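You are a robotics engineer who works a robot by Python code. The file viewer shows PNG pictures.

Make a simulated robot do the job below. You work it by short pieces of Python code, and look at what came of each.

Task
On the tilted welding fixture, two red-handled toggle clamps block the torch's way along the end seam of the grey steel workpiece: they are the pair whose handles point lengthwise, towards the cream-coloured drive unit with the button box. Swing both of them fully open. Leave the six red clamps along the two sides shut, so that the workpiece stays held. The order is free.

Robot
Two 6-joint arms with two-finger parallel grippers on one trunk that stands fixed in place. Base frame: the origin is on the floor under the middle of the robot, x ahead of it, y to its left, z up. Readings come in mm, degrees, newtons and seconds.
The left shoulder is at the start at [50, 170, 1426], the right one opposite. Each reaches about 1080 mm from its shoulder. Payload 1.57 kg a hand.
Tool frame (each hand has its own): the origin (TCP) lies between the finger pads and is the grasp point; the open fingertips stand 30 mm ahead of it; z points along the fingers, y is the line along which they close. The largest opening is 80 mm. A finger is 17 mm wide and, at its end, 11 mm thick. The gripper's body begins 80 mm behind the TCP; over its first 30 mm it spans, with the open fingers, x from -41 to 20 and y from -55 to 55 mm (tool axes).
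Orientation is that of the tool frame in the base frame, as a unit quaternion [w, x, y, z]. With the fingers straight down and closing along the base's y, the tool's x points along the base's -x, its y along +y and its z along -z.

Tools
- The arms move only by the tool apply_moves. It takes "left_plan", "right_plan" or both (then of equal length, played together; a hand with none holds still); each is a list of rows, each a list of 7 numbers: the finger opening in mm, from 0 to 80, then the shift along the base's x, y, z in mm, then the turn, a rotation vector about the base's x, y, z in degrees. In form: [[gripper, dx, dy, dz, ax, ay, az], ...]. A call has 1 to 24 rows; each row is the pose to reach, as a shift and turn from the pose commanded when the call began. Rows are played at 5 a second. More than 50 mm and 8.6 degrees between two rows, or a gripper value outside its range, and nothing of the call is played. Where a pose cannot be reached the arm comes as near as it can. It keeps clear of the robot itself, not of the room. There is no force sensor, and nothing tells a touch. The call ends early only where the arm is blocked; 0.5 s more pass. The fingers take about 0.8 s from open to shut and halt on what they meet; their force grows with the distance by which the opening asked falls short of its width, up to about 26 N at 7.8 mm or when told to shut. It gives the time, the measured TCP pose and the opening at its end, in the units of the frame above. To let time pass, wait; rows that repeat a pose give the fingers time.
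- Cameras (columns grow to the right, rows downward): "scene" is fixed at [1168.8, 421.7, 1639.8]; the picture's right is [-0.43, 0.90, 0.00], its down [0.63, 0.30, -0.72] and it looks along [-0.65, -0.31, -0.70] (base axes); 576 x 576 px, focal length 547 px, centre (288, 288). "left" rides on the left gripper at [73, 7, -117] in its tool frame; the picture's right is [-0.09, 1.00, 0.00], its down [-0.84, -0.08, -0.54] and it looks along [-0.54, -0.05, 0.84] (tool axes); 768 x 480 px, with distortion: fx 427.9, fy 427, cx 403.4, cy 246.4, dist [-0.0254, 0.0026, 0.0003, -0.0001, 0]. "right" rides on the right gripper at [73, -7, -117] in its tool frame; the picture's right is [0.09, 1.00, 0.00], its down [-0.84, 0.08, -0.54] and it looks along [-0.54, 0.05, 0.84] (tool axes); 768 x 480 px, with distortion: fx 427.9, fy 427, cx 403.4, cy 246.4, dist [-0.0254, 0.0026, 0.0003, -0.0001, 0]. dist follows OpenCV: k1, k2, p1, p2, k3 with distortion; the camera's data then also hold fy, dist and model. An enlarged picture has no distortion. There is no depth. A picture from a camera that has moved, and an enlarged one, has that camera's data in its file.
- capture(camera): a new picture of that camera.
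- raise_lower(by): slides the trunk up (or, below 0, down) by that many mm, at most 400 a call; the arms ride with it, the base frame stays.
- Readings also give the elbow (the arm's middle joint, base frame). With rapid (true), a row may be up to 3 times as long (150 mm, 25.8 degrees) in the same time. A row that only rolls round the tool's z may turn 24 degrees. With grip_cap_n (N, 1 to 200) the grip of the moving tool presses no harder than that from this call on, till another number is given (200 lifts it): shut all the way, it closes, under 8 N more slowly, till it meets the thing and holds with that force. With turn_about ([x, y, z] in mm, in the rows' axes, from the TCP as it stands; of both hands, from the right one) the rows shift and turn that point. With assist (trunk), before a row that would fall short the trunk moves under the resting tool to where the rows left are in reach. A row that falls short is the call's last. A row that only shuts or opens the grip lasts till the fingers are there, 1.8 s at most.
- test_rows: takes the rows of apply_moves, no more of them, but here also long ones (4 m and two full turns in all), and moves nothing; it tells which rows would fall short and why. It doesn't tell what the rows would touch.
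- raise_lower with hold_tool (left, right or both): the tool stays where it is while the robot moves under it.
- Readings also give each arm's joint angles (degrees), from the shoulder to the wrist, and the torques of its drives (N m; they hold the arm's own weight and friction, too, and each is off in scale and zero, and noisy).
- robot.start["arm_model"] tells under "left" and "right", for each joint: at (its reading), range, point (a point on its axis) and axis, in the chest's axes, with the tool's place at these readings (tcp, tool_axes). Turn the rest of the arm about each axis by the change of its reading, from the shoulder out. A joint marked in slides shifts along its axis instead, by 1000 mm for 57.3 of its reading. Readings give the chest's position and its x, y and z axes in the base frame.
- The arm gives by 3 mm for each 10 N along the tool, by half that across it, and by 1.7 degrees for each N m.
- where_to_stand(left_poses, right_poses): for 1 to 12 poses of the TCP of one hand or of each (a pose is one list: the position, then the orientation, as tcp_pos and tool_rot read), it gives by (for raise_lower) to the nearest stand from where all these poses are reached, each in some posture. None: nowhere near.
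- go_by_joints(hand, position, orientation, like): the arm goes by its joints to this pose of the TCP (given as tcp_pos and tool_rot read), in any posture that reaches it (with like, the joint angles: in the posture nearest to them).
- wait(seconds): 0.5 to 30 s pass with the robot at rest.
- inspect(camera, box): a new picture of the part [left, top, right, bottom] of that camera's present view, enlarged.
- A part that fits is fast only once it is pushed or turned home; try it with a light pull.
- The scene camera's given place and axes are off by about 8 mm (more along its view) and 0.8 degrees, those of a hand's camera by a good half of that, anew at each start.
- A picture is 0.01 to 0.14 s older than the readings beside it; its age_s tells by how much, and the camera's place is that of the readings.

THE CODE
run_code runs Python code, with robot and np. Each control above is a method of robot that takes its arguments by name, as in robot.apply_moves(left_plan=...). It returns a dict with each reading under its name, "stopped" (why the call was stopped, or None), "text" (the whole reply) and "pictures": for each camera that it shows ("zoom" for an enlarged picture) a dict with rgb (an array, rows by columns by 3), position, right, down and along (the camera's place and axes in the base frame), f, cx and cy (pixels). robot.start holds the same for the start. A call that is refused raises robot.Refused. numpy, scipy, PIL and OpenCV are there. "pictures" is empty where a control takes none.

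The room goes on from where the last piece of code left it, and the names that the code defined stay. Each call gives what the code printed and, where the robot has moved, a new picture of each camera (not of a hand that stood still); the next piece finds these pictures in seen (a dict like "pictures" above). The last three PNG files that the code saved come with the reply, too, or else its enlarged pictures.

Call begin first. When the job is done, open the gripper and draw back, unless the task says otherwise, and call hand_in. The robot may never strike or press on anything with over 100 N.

Request:
begin()

```text
The code runs in /workdir/runs/start0.
time_s: 0.0
left_tcp_pos: [637.6, 463.4, 1204.0]
left_tool_rot: [-0.001, 0.0, 1.0, 0.0]
left_finger_gap: 79.8
left_joint angles: [26.7, 0.0, 6.5, 8.0, 0.0, -90.0, -26.7]
left_joint torques: [-0.02, -0.05, -0.09, 0.29, -0.01, 0.0, 0.0]
left_elbow: [546.0, 417.8, 1423.7]
right_tcp_pos: [696.5, -183.1, 1204.6]
right_tool_rot: [-0.001, 0.0, 1.0, 0.0]
right_finger_gap: 79.9
right_joint angles: [1.1, 0.0, 6.4, 7.7, 0.0, -90.0, -1.1]
right_joint torques: [-0.14, -0.24, 0.29, -0.21, -0.02, -0.04, -0.02]
right_elbow: [596.1, -180.8, 1425.9]
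trunk travel left (down, up): [-931.0, 39.0]
chest position: [2.2, -0.3, 1425.9]
chest axes: [[1.0, 0.0, -0.0014], [0.0, 1.0, -0.0004], [0.0014, 0.0004, 1.0]]
at 0 s; pictures: scene, right, left
```

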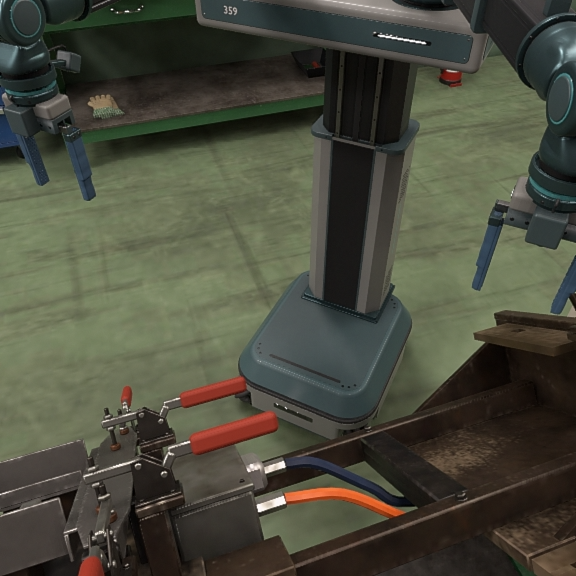

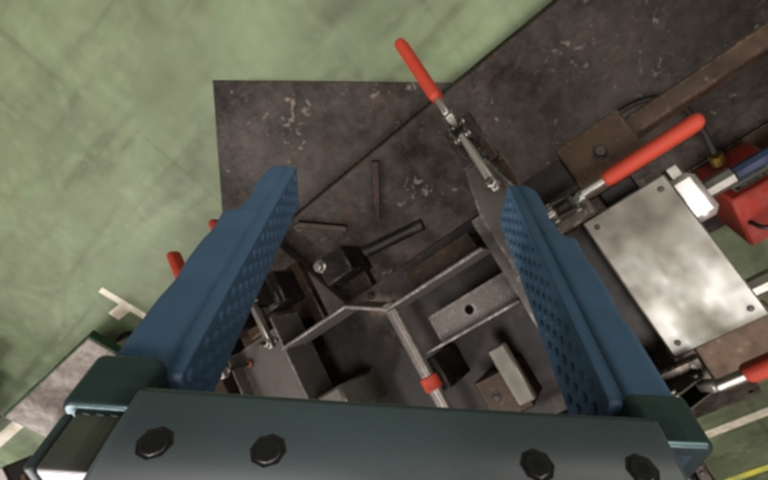

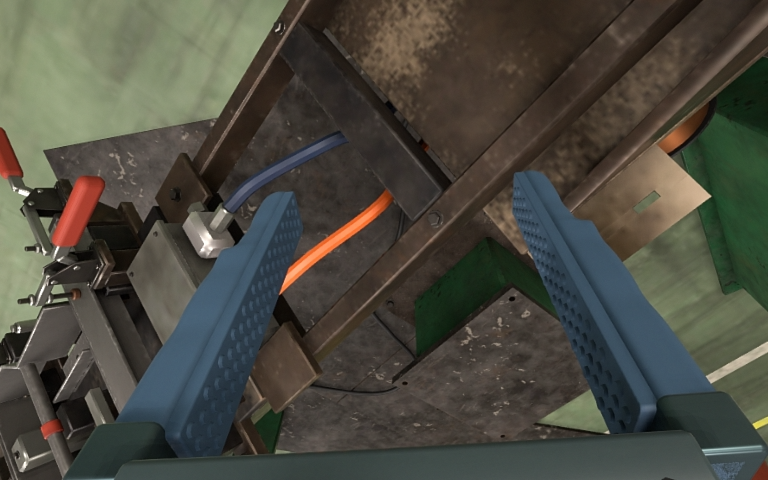

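```python
import json
s=robot.start
for k,v in s.items():
    if k not in('pictures','text'): print(k, v)
for c,p in s['pictures'].items():
    print(c,{k:v for k,v in p.items() if k!='rgb'})
r=robot.inspect(camera='scene',box=[50,350,300,576])
```

```text
stopped None
time_s 0.0
left_tcp_pos [637.6, 463.4, 1204.0]
left_tool_rot [-0.001, 0.0, 1.0, 0.0]
left_finger_gap 79.8
left_joint angles [26.7, 0.0, 6.5, 8.0, 0.0, -90.0, -26.7]
left_joint torques [-0.02, -0.05, -0.09, 0.29, -0.01, 0.0, 0.0]
left_elbow [546.0, 417.8, 1423.7]
right_tcp_pos [696.5, -183.1, 1204.6]
right_tool_rot [-0.001, 0.0, 1.0, 0.0]
right_finger_gap 79.9
right_joint angles [1.1, 0.0, 6.4, 7.7, 0.0, -90.0, -1.1]
right_joint torques [-0.14, -0.24, 0.29, -0.21, -0.02, -0.04, -0.02]
right_elbow [596.1, -180.8, 1425.9]
trunk travel left (down, up) [-931.0, 39.0]
chest position [2.2, -0.3, 1425.9]
chest axes [[1.0, 0.0, -0.0014], [0.0, 1.0, -0.0004], [0.0014, 0.0004, 1.0]]
arm_model {'left': {'at': [26.67, 0.01, 6.54, 8.01, 0.01, -89.98, -26.67], 'range': [[-107.0, 107.0], [0.0, 0.0], [0.0, 14.0], [0.0, 14.0], [-164.0, 164.0], [-115.0, 115.0], [-172.0, 172.0]], 'point': [[48.1, 169.4, -109.1], [48.0, 169.4, 0.9], [400.2, 346.3, 1.4], [543.1, 418.1, 1.7], [543.1, 418.1, 1.7], [632.4, 463.0, 1.8], [632.5, 463.0, -63.2]], 'axis': [[-0.0014, -0.0004, 1.0], [0.0, 0.0, 0.0], [0.8936, 0.4489, 0.0015], [0.8936, 0.4489, 0.0015], [-0.8936, -0.4489, -0.0015], [0.4489, -0.8936, 0.0004], [-0.0018, -0.0005, 1.0]], 'slides': [False, False, True, True, False, False, False], 'tcp': [632.8, 463.1, -218.2], 'tool_axes': [[-1.0, -0.0001, -0.0018], [0.0, 1.0, 0.0005], [0.0018, 0.0005, -1.0]]}, 'right': {'at': [1.11, 0.01, 6.44, 7.66, 0.0, -89.98, -1.11], 'range': [[-107.0, 107.0], [0.0, 0.0], [0.0, 14.0], [0.0, 14.0], [-164.0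, 164.0], [-115.0, 115.0], [-172.0, 172.0]], 'point': [[48.1, -170.6, -109.3], [48.0, -170.6, 0.7], [440.3, -178.2, 1.3], [594.0, -181.2, 1.5], [594.0, -181.2, 1.5], [694.0, -183.1, 1.6], [694.1, -183.1, -63.4]], 'axis': [[0.0014, 0.0004, -1.0], [0.0, 0.0, 0.0], [0.9998, -0.0193, 0.0014], [0.9998, -0.0193, 0.0014], [0.9998, -0.0193, 0.0014], [-0.0193, -0.9998, -0.0004], [0.0018, 0.0004, -1.0]], 'slides': [False, False, True, True, False, False, False], 'tcp': [694.4, -183.0, -218.4], 'tool_axes': [[-1.0, 0.0, -0.0018], [0.0, 1.0, 0.0004], [0.0018, 0.0004, -1.0]]}}
scene {'position': array([1168.8,  421.7, 1639.8]), 'right': array([-0.4344,  0.9007,  0.    ]), 'down': array([ 0.6287,  0.3032, -0.7161]), 'along': array([-0.645 , -0.3111, -0.698 ]), 'f': 547.4, 'cx': 288.0, 'cy': 288.0, 'age_s': 0.081}
right {'position': array([ 625. , -189.6, 1321.7]), 'right': array([-0.0919,  0.9958,  0.    ]), 'down': array([0.8374, 0.0772, 0.5412]), 'along': array([ 0.5389,  0.0498, -0.8409]), 'f': 427.9, 'cx': 403.4, 'cy': 246.4, 'fy': 427.0, 'dist': array([-0.0254,  0.0026,  0.0003, -0.0001,  0.    ]), 'model': 'radial', 'age_s': 0.07}
left {'position': array([ 565.1,  471.3, 1321.2]), 'right': array([0.0925, 0.9958, 0.0013]), 'down': array([ 0.8364, -0.0784,  0.5425]), 'along': array([ 0.5402, -0.0491, -0.8401]), 'f': 427.9, 'cx': 403.4, 'cy': 246.4, 'fy': 427.0, 'dist': array([-0.0254,  0.0026,  0.0003, -0.0001,  0.    ]), 'model': 'radial', 'age_s': 0.082}
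at 0 s; pictures: 002_zoom.png
```

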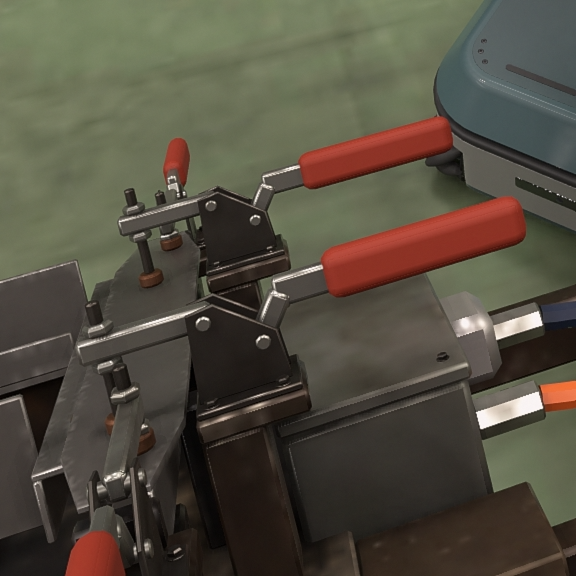

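```python
import cv2
from PIL import Image
from scipy.spatial.transform import Rotation as R
np.set_printoptions(precision=2,suppress=True,linewidth=150)
def ray(p,u,v):
    fy=p.get('fy',p['f'])
    if 'dist' in p and p['dist'] is not None:
        K=np.array([[p['f'],0,p['cx']],[0,fy,p['cy']],[0,0,1.]])
        x,y=cv2.undistortPoints(np.array([[[u,v]]],float),K,np.array(p['dist'],float))[0,0]
    else:
        x,y=(u-p['cx'])/p['f'],(v-p['cy'])/fy
    d=np.array(p['along'])+x*np.array(p['right'])+y*np.array(p['down'])
    return np.array(p['position'],float),d/np.linalg.norm(d)
def proj(p,X):
    X=np.atleast_2d(X)-np.array(p['position'])
    z=X@np.array(p['along']);x=X@np.array(p['right'])/z;y=X@np.array(p['down'])/z
    if 'dist' in p and p['dist'] is not None:
        k1,k2,p1,p2,k3=p['dist'];r2=x*x+y*y;s=1+k1*r2+k2*r2*r2+k3*r2**3
        x,y=x*s+2*p1*x*y+p2*(r2+2*x*x),y*s+p1*(r2+2*y*y)+2*p2*x*y
    return np.c_[p['cx']+p['f']*x,p['cy']+p.get('fy',p['f'])*y]
def tri(*obs):
    A=np.zeros((3,3));b=np.zeros(3);rs=[]
    for p,u,v in obs:
        o,d=ray(p,u,v);M=np.eye(3)-np.outer(d,d);A+=M;b+=M@o;rs.append((o,M))
    X=np.linalg.solve(A,b)
    return X,np.array([np.linalg.norm(M@(X-o)) for o,M in rs])
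P0=robot.start['pictures']
zs0=r['pictures']['zoom']
print({k:v for k,v in zs0.items() if k!='rgb'})
print('A tip',tri((zs0,449,133),(P0['right'],702,120)))
print('A root',tri((zs0,303,173),(P0['right'],606,180)))
print('B tip',tri((zs0,521,219),(P0['left'],91,181)))
print('B root',tri((zs0,327,274),(P0['left'],64,243),(P0['right'],745,373)))
zl0=robot.inspect(camera='left',box=[0,110,200,350])['pictures']['zoom']
zr0=robot.inspect(camera='right',box=[500,90,768,420])['pictures']['zoom']
```

```text
{'position': array([1168.8,  421.7, 1639.8]), 'right': array([-0.43,  0.9 ,  0.  ]), 'down': array([ 0.63,  0.3 , -0.72]), 'along': array([-0.65, -0.31, -0.7 ]), 'f': 1261.2, 'cx': 548.4, 'cy': -87.6, 'age_s': 0.081}
A tip (array([717.85, 123.04, 895.17]), array([2.17, 2.17]))
A root (array([791.32,  47.66, 895.27]), array([1.85, 1.85]))
B tip (array([731.22, 167.42, 901.46]), array([40.83, 40.83]))
B root (array([ 845.12,  136.35, 1009.62]), array([49.37, 99.36, 75.83]))
at 0 s; pictures: 003_zoom.png, 004_zoom.png
```

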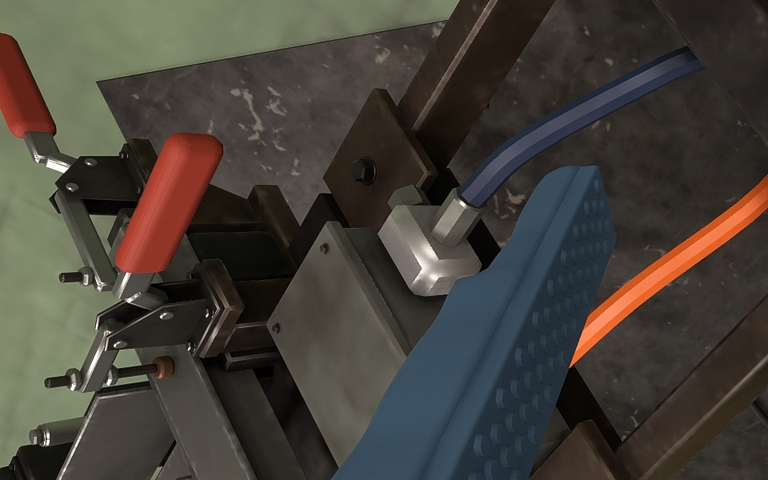

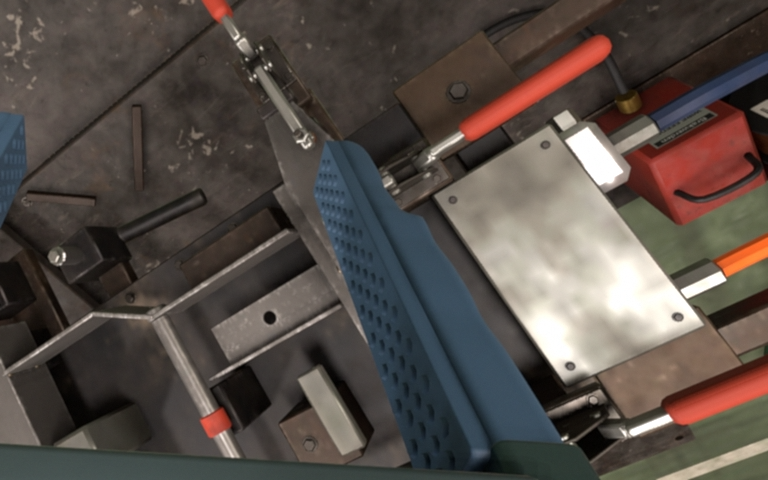

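```python
print('A tip',tri((zs0,449,133),(P0['right'],702,120),(P0['left'],91,181)))
print('A root',tri((zs0,303,173),(P0['right'],606,180),(P0['left'],64,243)))
print('B root',tri((zs0,327,274),(zr0,667,411)))
print('A pivot',tri((zs0,211,205),(zl0,120,345)))
print('A link',tri((zs0,255,220),(zl0,166,316)))
print('A pad',tri((zs0,150,279),(zl0,163,368)))
print('A screwtop',tri((zs0,129,190),(zl0,46,383)))
print('box scr', tri((zs0,443,356),(zr0,678,317)))
print('box scr1', tri((zl0,325,249),(zr0,545,145)))
print('box scr2', tri((zl0,276,328),(zr0,453,200)))
print('side tip', tri((zs0,179,141),(P0['right'],400,41)))
print('side root', tri((zs0,175,178),(P0['right'],437,98),(zl0,35,131)))
```

```text
A tip (array([718.96, 121.59, 898.82]), array([3.96, 2.3 , 3.05]))
A root (array([792.36,  47.44, 897.68]), array([2.82, 2.09, 2.33]))
B root (array([ 915.23,  168.92, 1045.99]), array([2.33, 2.33]))
A pivot (array([843.93,  12.86, 907.46]), array([0.57, 0.57]))
A link (array([834.19,  38.76, 893.34]), array([0.81, 0.81]))
A pad (array([891.88, -10.82, 868.94]), array([0.75, 0.75]))
A screwtop (array([862.11, -39.  , 916.63]), array([0.93, 0.93]))
box scr (array([896.22, 222.6 , 967.71]), array([2., 2.]))
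box scr1 (array([811.86, 134.5 , 861.62]), array([0.96, 0.96]))
box scr2 (array([869.54,  75.98, 862.21]), array([0.74, 0.74]))
side tip (array([ 701.32, -184.96,  677.43]), array([2.92, 2.92]))
side root (array([ 760.15, -130.01,  735.51]), array([3.78, 2.27, 1.97]))
at 0 s; pictures: none, as the robot has not moved
```

```python
zsA=robot.inspect(camera='scene',box=[95,365,205,475])['pictures']['zoom']
zsB=robot.inspect(camera='scene',box=[80,425,200,545])['pictures']['zoom']
for dz in (-20,-40,-60,-100,30,60):
    t=robot.test_rows(right_plan=[[80,0,0,dz,0,0,0]])
    print(dz,t['text'])
```

```text
-20 right hand would fall short: row 1 (row 1: the arm can't take that pose from this posture; short by 20.0 mm and 0.0 degrees; no clear posture reaches the last pose from here; with assist the robot looks for a place from which the rows are in reach)
-40 right hand would fall short: row 1 (row 1: the arm can't take that pose from this posture; short by 39.0 mm and 0.0 degrees; no clear posture reaches the last pose from here; with assist the robot looks for a place from which the rows are in reach)
-60 right hand would fall short: row 1 (row 1: the arm can't take that pose from this posture; short by 60.0 mm and 0.0 degrees; no clear posture reaches the last pose from here; with assist the robot looks for a place from which the rows are in reach)
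-100 right hand would fall short: row 1 (row 1: the arm can't take that pose from this posture; short by 99.0 mm and 0.0 degrees; the last pose is in reach with the trunk moved by -100.0 mm; with assist the robot looks for a place from which the rows are in reach)
30 right hand would fall short: row 1 (row 1: the arm can't take that pose from this posture; short by 30.0 mm and 0.0 degrees; no clear posture reaches the last pose from here; it does with the tool turned by [-30.0, 0.0, 0.0] degrees about the base axes; with assist the robot looks for a place from which the rows are in reach)
60 right hand would fall short: row 1 (row 1: the arm can't take that pose from this posture; short by 60.0 mm and 0.0 degrees; no clear posture reaches the last pose from here; with assist the robot looks for a place from which the rows are in reach)
at 0 s; pictures: scene, 005_zoom.png, 006_zoom.png
```

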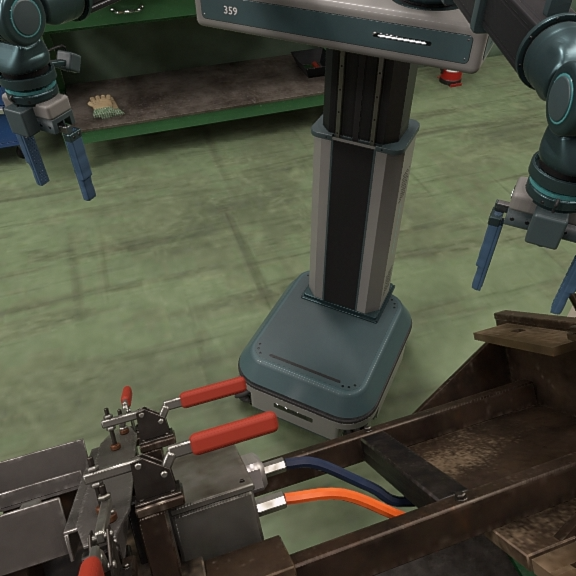

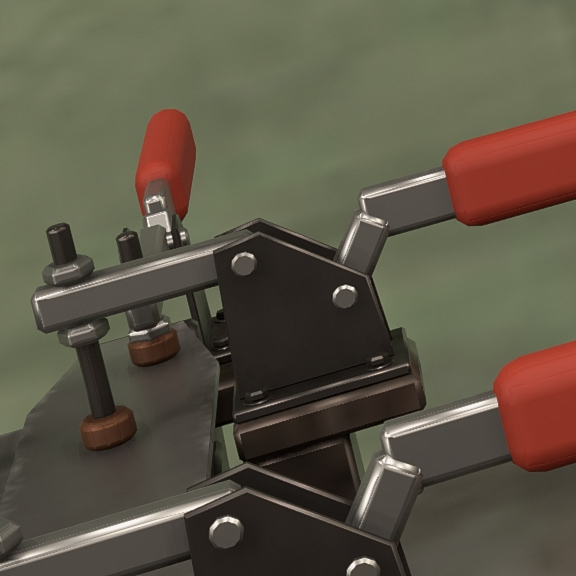

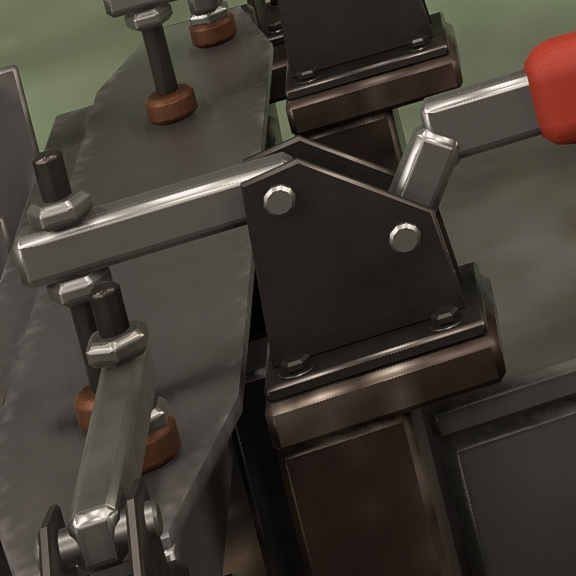

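```python
def st(r):
    for k in ('stopped','time_s','left_tcp_pos','left_tool_rot','left_finger_gap','left_joint angles','right_tcp_pos','right_tool_rot','right_finger_gap','right_joint angles','chest position'):
        print(k,r.get(k))
r=robot.apply_moves(right_plan=[[80,0,0,5,0,0,0],[80,0,0,10,0,0,0],[80,0,0,15,0,0,0],[80,0,0,20,0,0,0]])
print(r['text'])
print([m for m in dir(robot) if not m.startswith('_')])
```

```text
time_s: 0.7
left_tcp_pos: [637.9, 463.4, 1204.0]
left_tool_rot: [-0.001, 0.0, 1.0, 0.0]
left_finger_gap: 79.8
left_joint angles: [26.7, 0.0, 6.6, 8.0, 0.0, -90.1, -26.7]
left_joint torques: [0.04, -0.05, -0.26, -0.09, 0.01, 0.02, -0.01]
left_elbow: [544.6, 420.1, 1427.5]
right_tcp_pos: [696.7, -182.9, 1204.6]
right_tool_rot: [-0.001, 0.0, 1.0, -0.001]
right_finger_gap: 79.9
right_joint angles: [1.1, 0.0, 6.5, 7.7, 0.0, -90.0, -1.1]
right_joint torques: [0.1, -0.25, -0.01, -0.13, -0.01, -0.02, -0.01]
right_elbow: [597.6, -179.9, 1424.7]
right hand out of reach, approached as far as the arm can: row 1 (row 1: the arm can't take that pose from this posture; short by 5.0 mm and 0.0 degrees)
right joints allow a turn about the tool's z of: [170.0, -170.0]
trunk travel left (down, up): [-931.0, 39.0]
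chest position: [2.2, -0.3, 1425.9]
chest axes: [[1.0, 0.0, -0.0014], [0.0, 1.0, -0.0004], [0.0014, 0.0004, 1.0]]
['Refused', 'start']
at 1 s; pictures: scene
```

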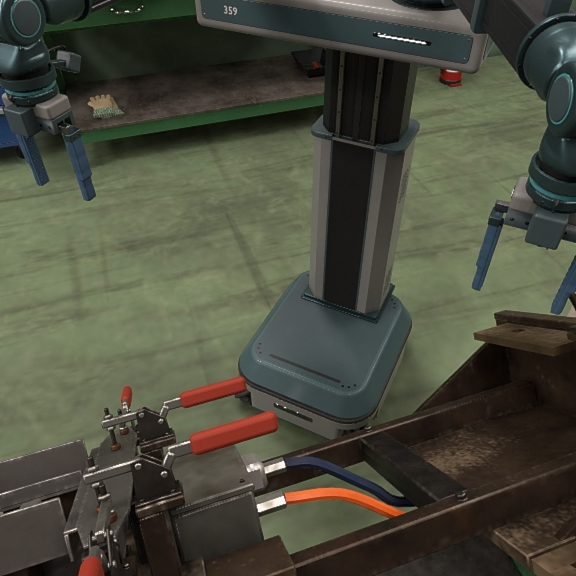

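```python
rows=[[80,0,0,5*i,0,0,0] for i in range(1,4)]
print(robot.test_rows(left_plan=rows,right_plan=rows)['text'])
r=robot.apply_moves(left_plan=rows,right_plan=rows)
print(r['text'])
try:
    r=robot.apply_moves(right_plan=rows,assist='trunk')
    print(r['text'])
except robot.Refused as e: print('refused',e)
```

```text
left hand would fall short: row 1, 2, 3 (row 1: the arm can't take that pose from this posture; short by 5.0 mm and 0.0 degrees; no clear posture reaches the last pose from here; with assist the robot looks for a place from which the rows are in reach)
right hand would fall short: row 1, 2, 3 (row 1: the arm can't take that pose from this posture; short by 5.0 mm and 0.0 degrees; no clear posture reaches the last pose from here; with assist the robot looks for a place from which the rows are in reach)
time_s: 1.1
left_tcp_pos: [637.9, 463.4, 1204.0]
left_tool_rot: [-0.001, 0.0, 1.0, 0.0]
left_finger_gap: 79.8
left_joint angles: [26.7, 0.0, 6.6, 8.0, 0.0, -90.0, -26.7]
left_joint torques: [0.16, -0.01, -0.22, -0.03, 0.01, -0.01, 0.0]
left_elbow: [544.6, 420.1, 1427.5]
left hand out of reach, approached as far as the arm can: row 1 (row 1: the arm can't take that pose from this posture; short by 5.0 mm and 0.0 degrees)
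right_tcp_pos: [696.7, -183.0, 1204.6]
right_tool_rot: [-0.001, 0.0, 1.0, -0.001]
right_finger_gap: 79.9
right_joint angles: [1.1, 0.0, 6.5, 7.7, 0.0, -90.0, -1.1]
right_joint torques: [0.1, -0.26, 0.04, -0.17, -0.01, -0.03, -0.02]
right_elbow: [597.6, -179.9, 1424.7]
right hand out of reach, approached as far as the arm can: row 1 (row 1: the arm can't take that pose from this posture; short by 5.0 mm and 0.0 degrees)
left joints allow a turn about the tool's z of: [140.0, -190.0]
right joints allow a turn about the tool's z of: [170.0, -170.0]
trunk travel left (down, up): [-931.0, 39.0]
chest position: [2.2, -0.3, 1425.9]
chest axes: [[1.0, 0.0, -0.0014], [0.0, 1.0, -0.0004], [0.0014, 0.0004, 1.0]]
time_s: 1.3
left_tcp_pos: [637.9, 463.5, 1204.0]
left_tool_rot: [-0.001, 0.0, 1.0, 0.0]
left_finger_gap: 79.8
left_joint angles: [26.7, 0.0, 6.6, 8.0, 0.0, -90.0, -26.7]
left_joint torques: [-0.1, -0.03, 0.12, -0.05, 0.0, -0.01, 0.0]
left_elbow: [544.6, 420.1, 1427.5]
right_tcp_pos: [696.8, -183.0, 1204.6]
right_tool_rot: [-0.001, 0.0, 1.0, -0.001]
right_finger_gap: 79.9
right_joint angles: [1.1, 0.0, 6.5, 7.7, 0.0, -90.0, -1.1]
right_joint torques: [0.03, -0.27, 0.04, 0.23, -0.02, -0.03, -0.01]
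right_elbow: [597.6, -179.9, 1424.7]
right hand out of reach, approached as far as the arm can: row 1 (row 1: the arm can't take that pose from this posture; short by 5.0 mm and 0.0 degrees)
right joints allow a turn about the tool's z of: [170.0, -170.0]
moved under the tool (ahead, left, up): [0.0, 0.0, 0.0]
trunk travel left (down, up): [-931.0, 39.0]
chest position: [2.2, -0.3, 1425.9]
chest axes: [[1.0, 0.0, -0.0014], [0.0, 1.0, -0.0004], [0.0014, 0.0004, 1.0]]
at 1 s; pictures: scene
```

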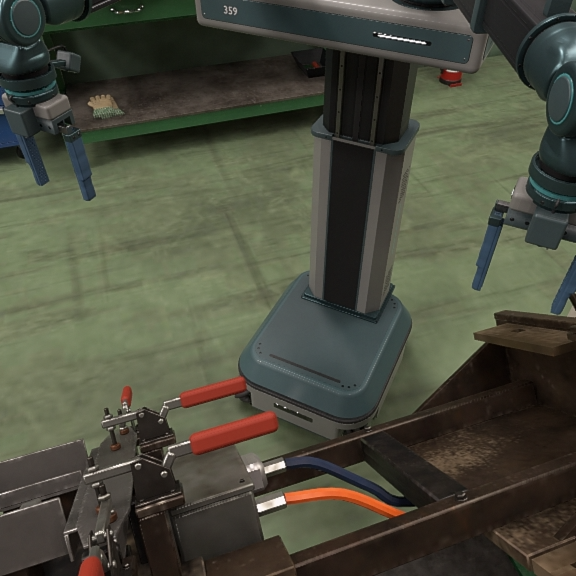

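```python
def q2R(q): return R.from_quat([q[1],q[2],q[3],q[0]])
def R2q(Rm):
    q=Rm.as_quat();return [q[3],q[0],q[1],q[2]]
print(robot.test_rows(left_plan=[[80,0,0,0,0,0,0]],right_plan=[[80,0,0,0,0,0,0]])['text'])
def save(p,name): Image.fromarray(p['rgb']).save(name)
views={}
r=robot.apply_moves(left_plan=[[80,0,0,0,0,0,-15*i] for i in range(1,7)])
print(r['text'])
views['l1']=robot.capture(camera='left')['pictures']['left']
```

```text
every row is in reach
time_s: 3.1
left_tcp_pos: [636.0, 464.0, 1205.4]
left_tool_rot: [-0.001, 0.707, 0.707, 0.0]
left_finger_gap: 79.8
left_joint angles: [26.6, 0.0, 6.6, 7.9, -0.1, -90.0, -116.7]
left_joint torques: [-0.5, -0.05, 0.08, -0.01, -0.01, 0.06, 0.04]
left_elbow: [546.4, 419.1, 1425.1]
right_tcp_pos: [696.8, -183.0, 1204.6]
right_tool_rot: [-0.001, 0.0, 1.0, -0.001]
right_finger_gap: 79.9
right_joint angles: [1.1, 0.0, 6.5, 7.7, 0.0, -90.0, -1.1]
right_joint torques: [-0.05, -0.22, 0.04, 0.28, -0.03, -0.04, -0.01]
right_elbow: [597.6, -179.9, 1424.7]
left joints allow a turn about the tool's z of: [50.0, -280.0]
trunk travel left (down, up): [-931.0, 39.0]
chest position: [2.2, -0.3, 1425.9]
chest axes: [[1.0, 0.0, -0.0014], [0.0, 1.0, -0.0004], [0.0014, 0.0004, 1.0]]
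at 3 s; pictures: scene, left
```

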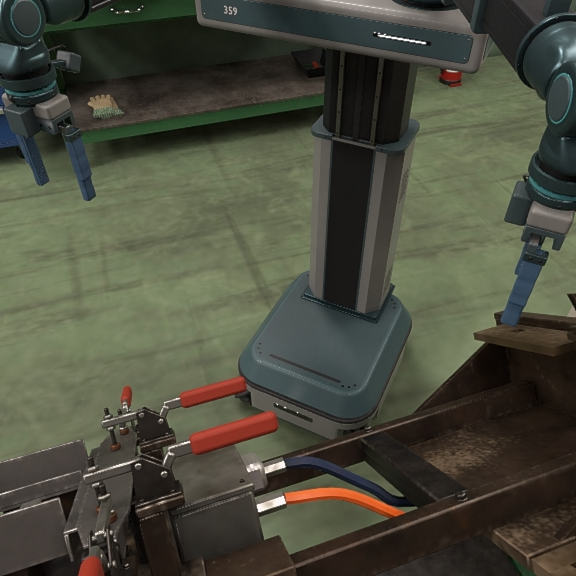

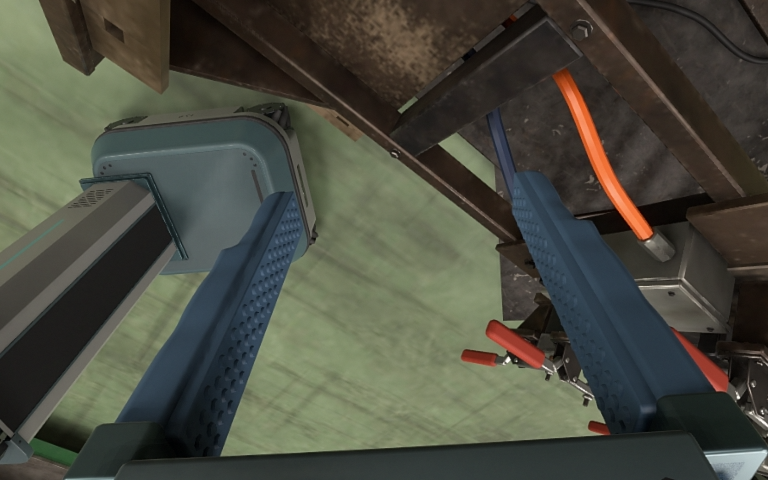

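```python
print(tri((views['l1'],163,92),(P0['scene'],476,335)))
print(tri((views['l1'],88,75),(P0['scene'],496,314)))
print(tri((views['l1'],583,31),(P0['scene'],461,494),(P0['left'],435,219)))
print(tri((views['l1'],395,154),(P0['scene'],368,428),(P0['left'],279,28)))
r=robot.apply_moves(left_plan=[[80,0,0,0,0,0,15*i] for i in range(1,13)])
views['l2']=robot.capture(camera='left')['pictures']['left'];save(views['l2'],'l2.png')
r=robot.apply_moves(left_plan=[[80,0,0,0,0,0,15*i] for i in range(1,6)])
views['l3']=robot.capture(camera='left')['pictures']['left']
st(r)
```

```text
(array([345.62, 447.52, 796.32]), array([1.4, 1.4]))
(array([253.98, 473.93, 782.65]), array([1.42, 1.42]))
(array([778.74, 485.2 , 946.5 ]), array([3.27, 1.12, 2.38]))
(array([608.43, 317.27, 736.7 ]), array([3.29, 0.82, 2.89]))
stopped None
time_s 8.1
left_tcp_pos [634.6, 463.4, 1204.4]
left_tool_rot [0.001, 0.991, -0.132, -0.002]
left_finger_gap 79.8
left_joint angles [26.6, 0.0, 6.7, 7.8, -0.1, -90.2, 138.2]
right_tcp_pos [696.7, -183.0, 1204.6]
right_tool_rot [-0.001, 0.0, 1.0, -0.001]
right_finger_gap 79.9
right_joint angles [1.1, 0.0, 6.5, 7.7, 0.0, -90.0, -1.1]
chest position [2.2, -0.3, 1425.9]
at 8 s; pictures: scene, left, l2.png
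```

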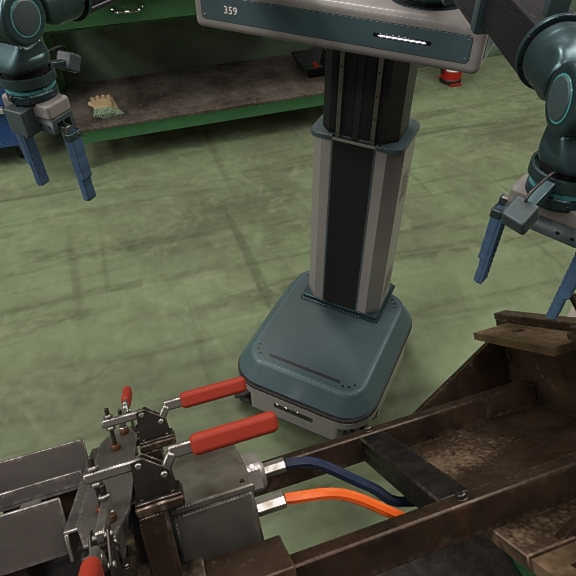

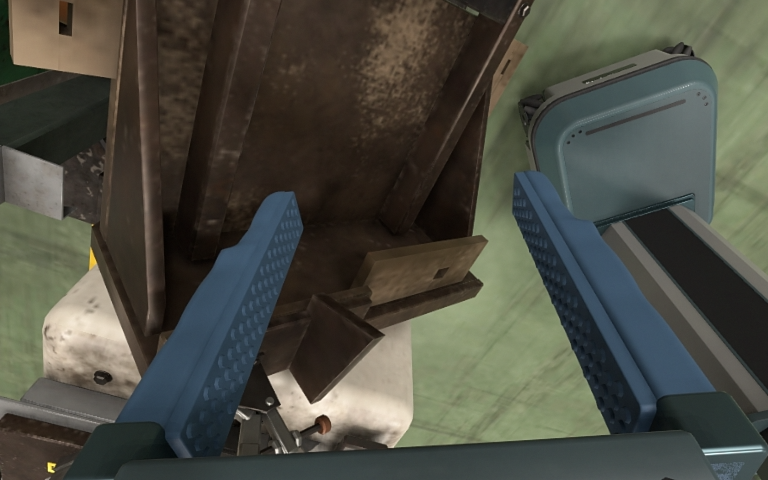

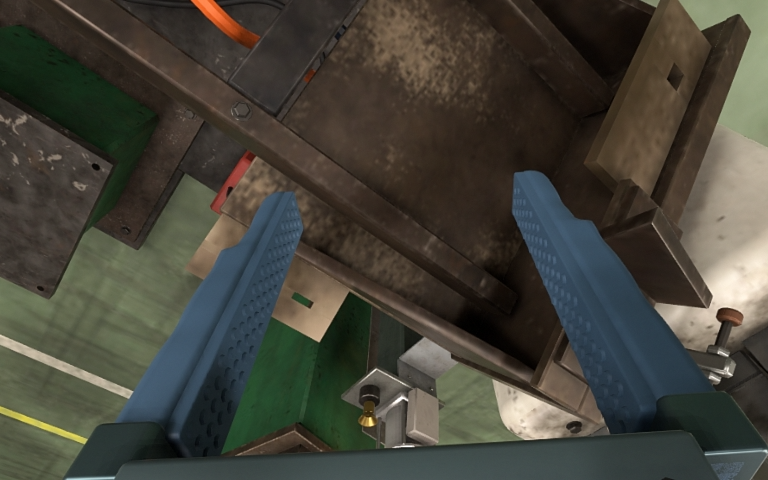

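```python
from scipy.spatial.transform import Slerp
SH={'left':np.array([50.,169.5]),'right':np.array([50.,-170.5])}
LW=220.
last=r
Rdown=q2R([0,0,1,0])
cmd={'right':dict(W=np.array([696.5,-183.1,1424.6]),R=Rdown,g=80),
     'left':dict(W=np.array([637.0,463.4,1424.4]),R=R.from_euler('z',165,degrees=True)*Rdown,g=80)}
def tcp_of(W,Rm): return W+LW*Rm.apply([0,0,1])
def meas(h,r=None):
    r=r or last
    Rm=q2R(r[h+'_tool_rot']);T=np.array(r[h+'_tcp_pos']);return T,Rm,T-LW*Rm.apply([0,0,1])
def rows_for(h,poses,g=None):
    c=cmd[h];T0=tcp_of(c['W'],c['R']);g=c['g'] if g is None else g
    return [[float(g),*map(float,tcp_of(W,Rm)-T0),*map(float,(Rm*c['R'].inv()).as_rotvec(degrees=True))] for W,Rm in poses]
def play(h,poses,g=None,**kw):
    global last
    for i in range(0,len(poses),24):
        ch=poses[i:i+24];rows=rows_for(h,ch,g)
        t=robot.test_rows(**{h+'_plan':rows})['text']
        if 'every row is in reach' not in t: raise RuntimeError(t)
        last=robot.apply_moves(**{h+'_plan':rows},**kw)
        cmd[h]['W'],cmd[h]['R']=ch[-1][0].copy(),ch[-1][1]
        if g is not None: cmd[h]['g']=g
        if last['stopped'] or 'out of reach' in last['text'] or 'blocked' in last['text']:
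            raise RuntimeError(last['text'])
    return last
def go(h,Wxy=None,Rm=None,g=None,step=25,astep=6,**kw):
    c=cmd[h];W1=c['W'].copy()
    if Wxy is not None: W1[:2]=Wxy[:2]
    Rm=c['R'] if Rm is None else Rm
    ang=np.degrees((Rm*c['R'].inv()).magnitude())
    n=int(max(1,np.ceil((np.linalg.norm(W1-c['W'])+np.radians(ang)*LW)/step),np.ceil(ang/astep)))
    sl=Slerp([0,1],R.concatenate([c['R'],Rm]))
    return play(h,[(c['W']+(W1-c['W'])*i/n,sl(i/n)) for i in range(1,n+1)],g,**kw)
def lift(by):
    global last
    z0=last['chest position'][2]
    last=robot.raise_lower(by=float(by))
    for h in cmd: cmd[h]['W'][2]+=by
    if last['stopped']: raise RuntimeError(last['text'])
    return last['chest position'][2]-z0
def show(h):
    T,Rm,W=meas(h);c=cmd[h]
    print(h,'tcp',T,'err',T-tcp_of(c['W'],c['R']),'rot err',(Rm*c['R'].inv()).as_rotvec(degrees=True),'gap',last[h+'_finger_gap'],'\n  q',last[h+'_joint angles'],'tq',last[h+'_joint torques'],'chest',last['chest position'])
def cap(c): return robot.capture(camera=c)['pictures'][c]
def zoom(c,box): return robot.inspect(camera=c,box=[int(b) for b in box])['pictures']['zoom']
go('right',[500,-300],R.from_euler('z',-90,degrees=True)*Rdown,step=35)
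show('right');show('left')
```

```text
right tcp [ 502.3 -298.1 1205. ] err [2.3 1.9 0.4] rot err [ 0.08  0.08 -0.08] gap 79.9 
  q [16.0, 0.0, 1.4, 2.5, 0.1, -90.0, 74.2] tq [-0.47, -0.21, 0.27, 0.34, -0.08, -0.08, -0.05] chest [1.9, -0.5, 1425.9]
left tcp [ 635.   463.4 1204.5] err [-2.   0.   0.1] rot err [-0.07  0.36 -0.17] gap 79.8 
  q [26.6, 0.0, 6.7, 7.8, -0.1, -90.2, 138.1] tq [-0.01, -0.04, -0.09, -0.06, 0.01, 0.01, 0.0] chest [1.9, -0.5, 1425.9]
at 12 s; pictures: scene, right
```

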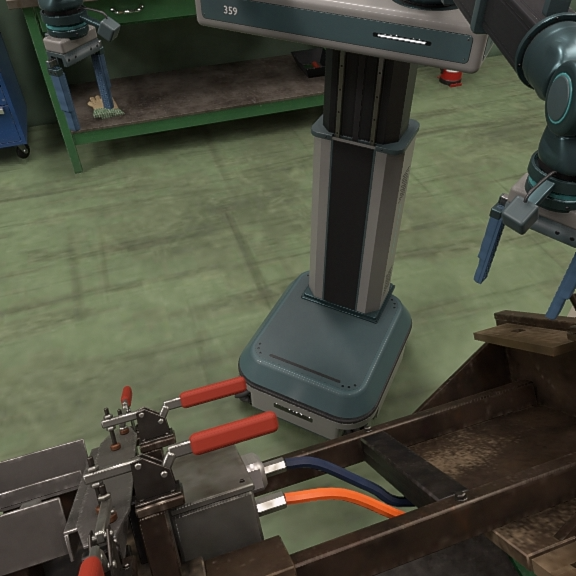

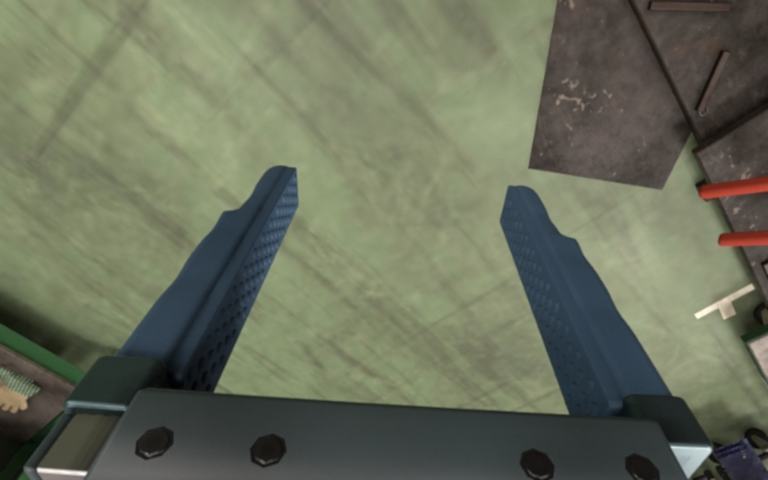

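```python
go('right',[380,-460],R.from_euler('z',35,degrees=True)*Rdown,step=35)
show('right')
def ik(h,W,Rm):
    d=W[:2]-SH[h];yaw=np.degrees(np.arctan2(d[1],d[0]));rad=np.linalg.norm(d)
    # left arm: q5 about -x_arm, q6 about -y_arm (0=straight), q7 about -z_tool
    M=(R.from_euler('z',-yaw,degrees=True)*Rm)
    z=M.apply([0,0,1]);q6=-np.degrees(np.arccos(z[0]))
    a=np.degrees(np.arctan2(z[1],-z[2]))  # rotation about +x
    M0=R.from_euler('x',a,degrees=True)*R.from_euler('y',-(q6+90),degrees=True)*Rdown
    q7=-(M0.inv()*M).as_rotvec(degrees=True)[2]
    return np.array([yaw,rad,-a,q6,q7])
print(ik('left',cmd['left']['W'],cmd['left']['R']))
L=np.array([-0.703,0.711,0.]);L/=np.linalg.norm(L)
lat=np.array([0.54,0.535,0.65]);lat-=L*(lat@L);lat/=np.linalg.norm(lat);nn=np.cross(lat,L)
def toolR(phi,s=1):
    p=np.radians(phi);z=-(np.cos(p)*L+np.sin(p)*nn);x=s*(-np.sin(p)*L+np.cos(p)*nn)
    return R.from_matrix(np.c_[x,np.cross(z,x),z])
pivA=np.array([834.2,38.8,893.3])-5*lat;pivB=pivA+228*lat
def hp(piv,th,l=115,n=22):
    t=np.radians(th);return piv+(l*np.cos(t)-n*np.sin(t))*L+(l*np.sin(t)+n*np.cos(t))*nn
for nm,piv in(('A',pivA),('B',pivB)):
  for s in(1,-1):
    for th in(0,20,40,60,80):
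        Rm=toolR(35+th,s);W=hp(piv,th)-LW*Rm.apply([0,0,1]);print(nm,s,th,W,ik('left',W,Rm))
```

```text
right tcp [ 381.8 -459.1 1204.7] err [1.8 0.9 0.1] rot err [0.04 0.25 0.02] gap 79.9 
  q [41.3, 0.0, 0.6, 1.6, 0.0, -90.2, -76.3] tq [0.33, -0.25, 0.2, 0.21, 0.0, 0.01, -0.06] chest [1.9, 0.5, 1424.7]
[ 26.6  656.46  -0.   -90.   138.4 ]
A 1 0 [ 555.45  178.34 1002.68] [  1.   505.53  37.55 -33.35  91.15]
A 1 20 [ 561.07   87.59 1072.62] [ -9.11 517.6   -8.28 -38.99 134.46]
A 1 40 [ 599.31   -9.37 1120.55] [-18.04 577.7  -30.89 -58.81 155.97]
A 1 60 [ 665.55 -100.84 1140.67] [-23.71 672.3  -39.94 -80.94 163.53]
A 1 80 [ 751.81 -175.8  1130.57] [ -26.2   782.16  -45.25 -101.91  165.26]
A -1 0 [ 555.45  178.34 1002.68] [  1.   505.53  37.55 -33.35 -88.85]
A -1 20 [ 561.07   87.59 1072.62] [ -9.11 517.6   -8.28 -38.99 -45.54]
A -1 40 [ 599.31   -9.37 1120.55] [-18.04 577.7  -30.89 -58.81 -24.03]
A -1 60 [ 665.55 -100.84 1140.67] [-23.71 672.3  -39.94 -80.94 -16.47]
A -1 80 [ 751.81 -175.8  1130.57] [ -26.2   782.16  -45.25 -101.91  -14.74]
B 1 0 [ 678.67  300.18 1150.85] [ 11.74 642.11  48.04 -40.69  78.05]
B 1 20 [ 684.3   209.42 1220.8 ] [  3.6  635.55   7.56 -38.91 114.18]
B 1 40 [ 722.53  112.46 1268.72] [ -4.85 674.95 -22.86 -52.82 141.74]
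B 1 60 [ 788.78   20.99 1288.85] [-11.37 753.56 -37.72 -73.18 153.67]
B 1 80 [ 875.04  -53.96 1278.74] [-15.15 854.76 -46.33 -93.98 157.49]
B -1 0 [ 678.67  300.18 1150.85] [  11.74  642.11   48.04  -40.69 -101.95]
B -1 20 [ 684.3   209.42 1220.8 ] [  3.6  635.55   7.56 -38.91 -65.82]
B -1 40 [ 722.53  112.46 1268.72] [ -4.85 674.95 -22.86 -52.82 -38.26]
B -1 60 [ 788.78   20.99 1288.85] [-11.37 753.56 -37.72 -73.18 -26.33]
B -1 80 [ 875.04  -53.96 1278.74] [-15.15 854.76 -46.33 -93.98 -22.51]
at 17 s; pictures: scene, right
```

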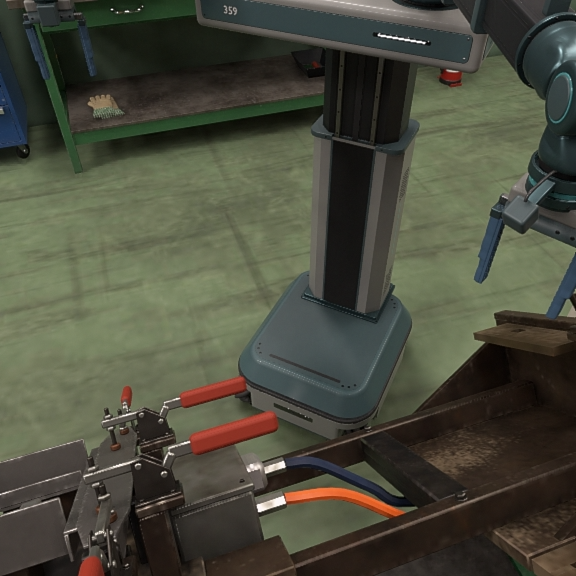

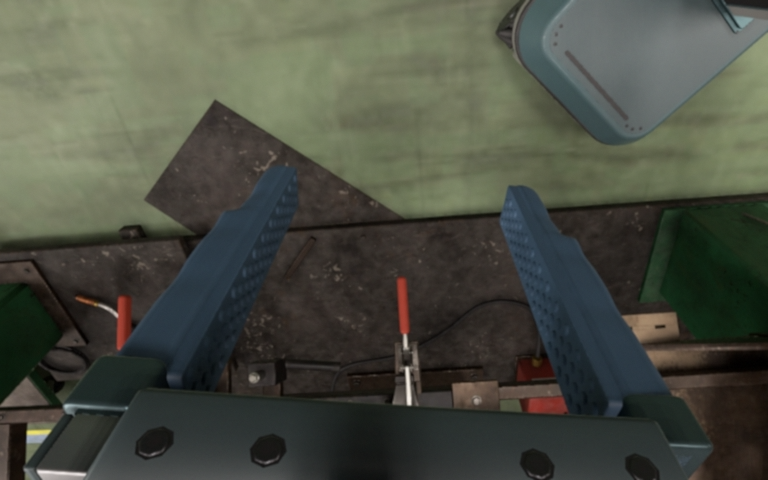

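```python
go('right',None,R.from_euler('z',48,degrees=True)*R.from_euler('y',-50,degrees=True)*Rdown,step=35)
Rm=toolR(55)
print(ik('left',np.array([640,200,1424.]),Rm))
go('left',[640,200],Rm,step=35)
show('left');show('right')
views['l4']=cap('left')
```

```text
[  2.96 590.79   6.77 -38.83 115.19]
left tcp [ 810.6  191.8 1287.7] err [-1.4  -0.82  0.27] rot err [-0.01  0.12 -0.17] gap 79.8 
  q [2.9, 0.0, 4.9, 5.9, 6.8, -38.8, 115.1] tq [0.49, -0.08, -0.28, -0.24, 0.16, 0.76, -0.02] chest [2.0, 0.0, 1424.2]
right tcp [ 492.4 -335.3 1285. ] err [-0.37 -0.54  1.81] rot err [ 0.26 -0.1  -0.15] gap 79.9 
  q [41.5, 0.0, 0.6, 1.6, 50.2, -89.7, -89.6] tq [0.07, -0.24, -0.2, -0.18, 0.77, 0.01, -0.01] chest [2.0, 0.0, 1424.2]
at 23 s; pictures: scene, right, left
```

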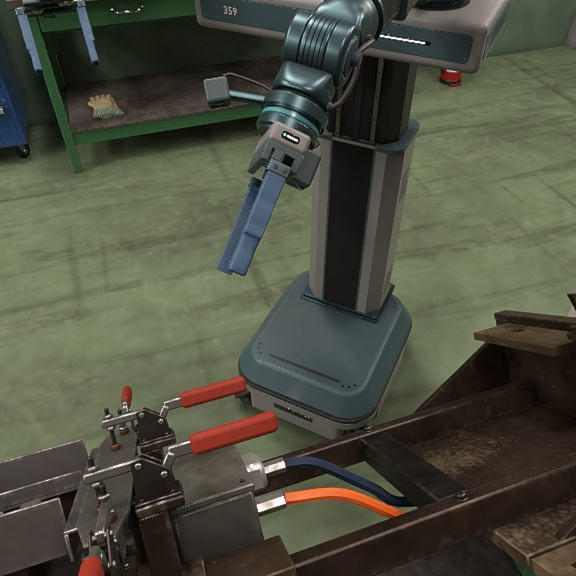

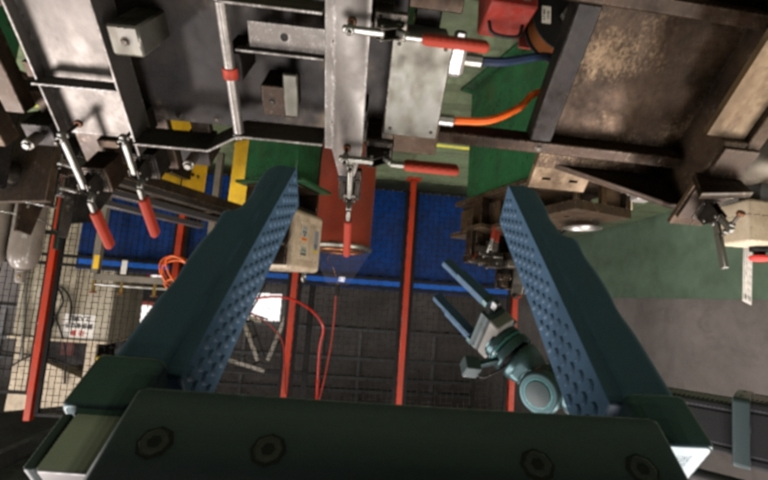

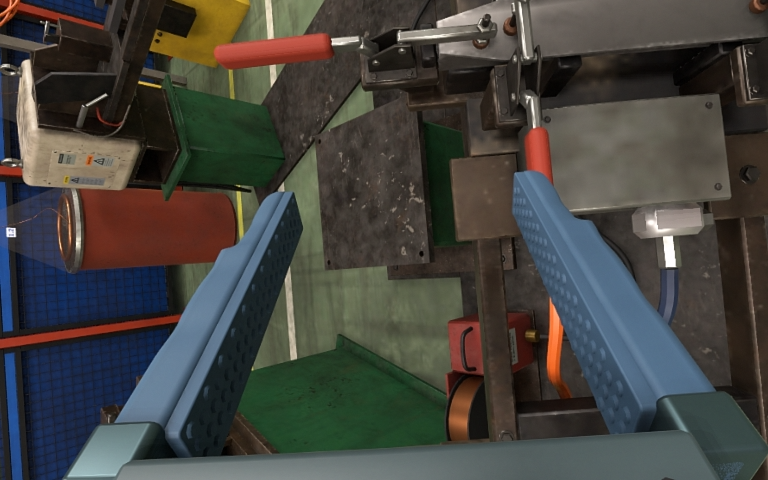

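```python
views['r4']=cap('right')
go('left',[680,60],toolR(55),step=30)
print(lift(-100))
robot.wait(seconds=0.5)
views['l5']=cap('left');save(views['l5'],'l5.png')
go('left',[620,-40],toolR(55),step=30)
last=robot.wait(seconds=0.5)
views['l6']=cap('left')
show('left');print(last['text'])
```

```text
-100.79999999999995
left tcp [ 789.1  -46.9 1187.9] err [-2.9   0.48  0.47] rot err [-0.04  0.16 -0.12] gap 79.8 
  q [-20.2, 0.0, 5.3, 6.3, -20.8, -41.8, 150.8] tq [-0.13, -0.05, -0.04, -0.06, -0.17, 0.69, 0.02] chest [1.5, -1.5, 1325.0]
time_s: 29.3
left_tcp_pos: [789.1, -46.9, 1187.9]
left_tool_rot: [-0.195, 0.786, -0.442, 0.387]
left_finger_gap: 79.8
left_joint angles: [-20.2, 0.0, 5.3, 6.3, -20.8, -41.8, 150.8]
left_joint torques: [-0.13, -0.05, -0.04, -0.06, -0.17, 0.69, 0.02]
left_elbow: [523.1, -3.9, 1329.1]
right_tcp_pos: [491.7, -334.7, 1183.6]
right_tool_rot: [0.387, -0.368, 0.828, 0.174]
right_finger_gap: 79.9
right_joint angles: [41.5, 0.0, 0.6, 1.6, 50.1, -89.7, -89.6]
right_joint torques: [-0.03, -0.25, 0.24, -0.19, 0.77, 0.0, 0.0]
right_elbow: [303.1, -392.7, 1327.7]
trunk travel left (down, up): [-831.0, 139.0]
chest position: [1.5, -1.5, 1325.0]
chest axes: [[1.0, 0.0, -0.001], [0.0, 1.0, 0.0007], [0.001, -0.0007, 1.0]]
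at 29 s; pictures: scene, right, left, l5.png
```

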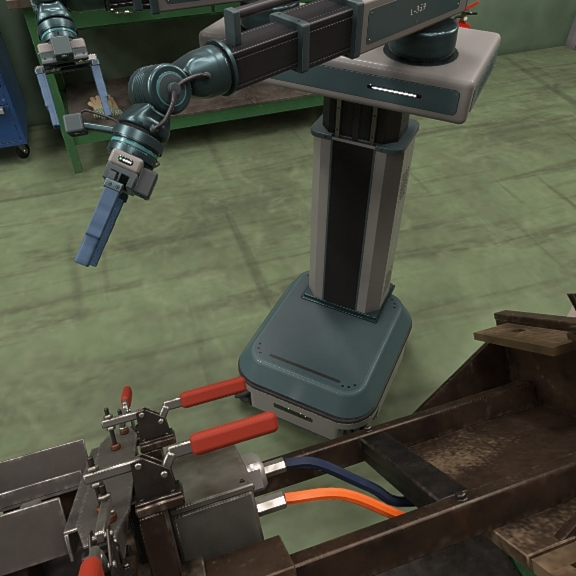

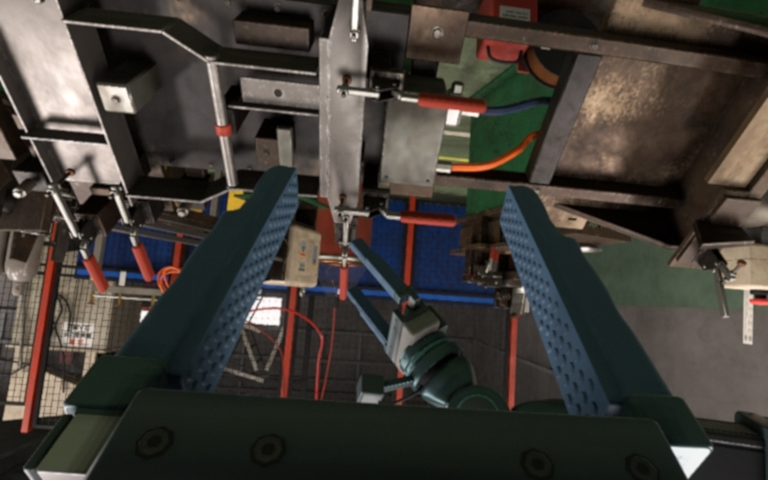

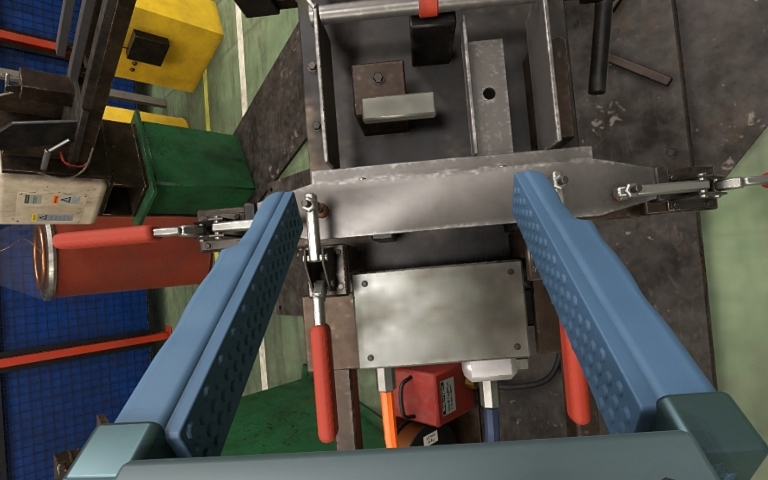

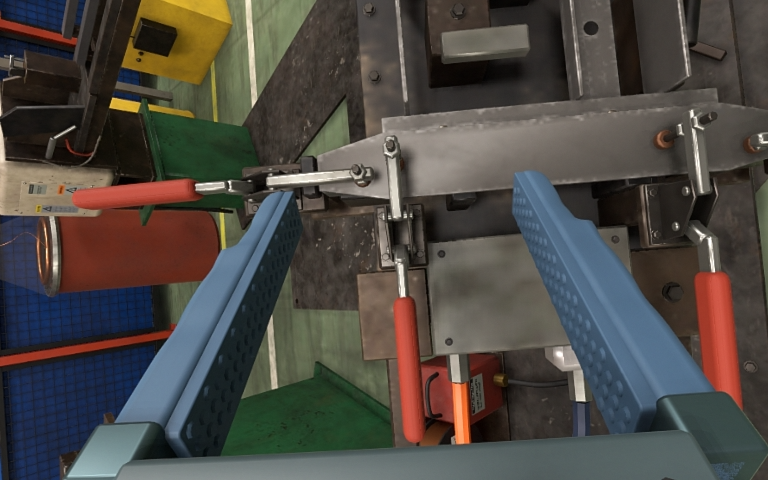

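```python
def dark(p,u,v,rad=5):
    g=p['rgb'].astype(float).mean(2)
    for _ in range(3):
        ui,vi=int(round(u)),int(round(v));w=g[vi-rad:vi+rad+1,ui-rad:ui+rad+1]
        bg=np.median(np.r_[w[0],w[-1],w[:,0],w[:,-1]]);m=np.clip(bg*0.85-w,0,None)
        yy,xx=np.mgrid[-rad:rad+1,-rad:rad+1];u=ui+(m*xx).sum()/m.sum();v=vi+(m*yy).sum()/m.sum()
    return p,u+.5,v+.5
V=views
sBm=tri(dark(V['l6'],364,283),dark(V['l5'],441,254),dark(V['l4'],547,106))
sAm=tri(dark(V['l6'],511,271),dark(V['l5'],616,239),dark(V['l4'],709,105),dark(zl0,276,328,7))
sBp=tri(dark(V['l6'],370,358),dark(V['l5'],449,342),dark(zs0,443,356,8))
sAp=tri(dark(V['l6'],518,347),dark(V['l4'],718,186),dark(zl0,325,249,7))
for s_ in(sBm,sAm,sBp,sAp):print(s_)
for a,b in((sBm,sAm),(sBp,sAp),(sAp,sAm),(sBp,sBm)):
    d=a[0]-b[0];print(np.linalg.norm(d),(d/np.linalg.norm(d)*1000))
def crop(p,box,k=4):
    im=Image.fromarray(p['rgb']).crop(box);return im.resize((im.width*k,im.height*k),Image.BICUBIC)
crop(V['l5'],(340,120,480,460),3).save('c1.png')
crop(V['l5'],(620,90,768,430),3).save('c2.png')
crop(V['l6'],(270,180,380,460),3).save('c3.png')
```

```text
(array([957.87, 152.3 , 984.45]), array([3.99, 3.98, 7.11]))
(array([874.98,  74.41, 861.15]), array([1.96, 1.56, 0.53, 2.94]))
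(array([901.72, 221.66, 970.8 ]), array([3.74, 2.32, 6.05]))
(array([816.23, 133.49, 859.84]), array([2.72, 0.2 , 2.69]))
167.7540739327118 [494.12 464.29 735.04]
165.51131394143886 [516.53 532.7  670.39]
83.33306457914213 [-705.05  708.98  -15.71]
90.28225489788414 [-621.97  768.29 -151.28]
at 29 s; pictures: c1.png, c2.png, c3.png
```

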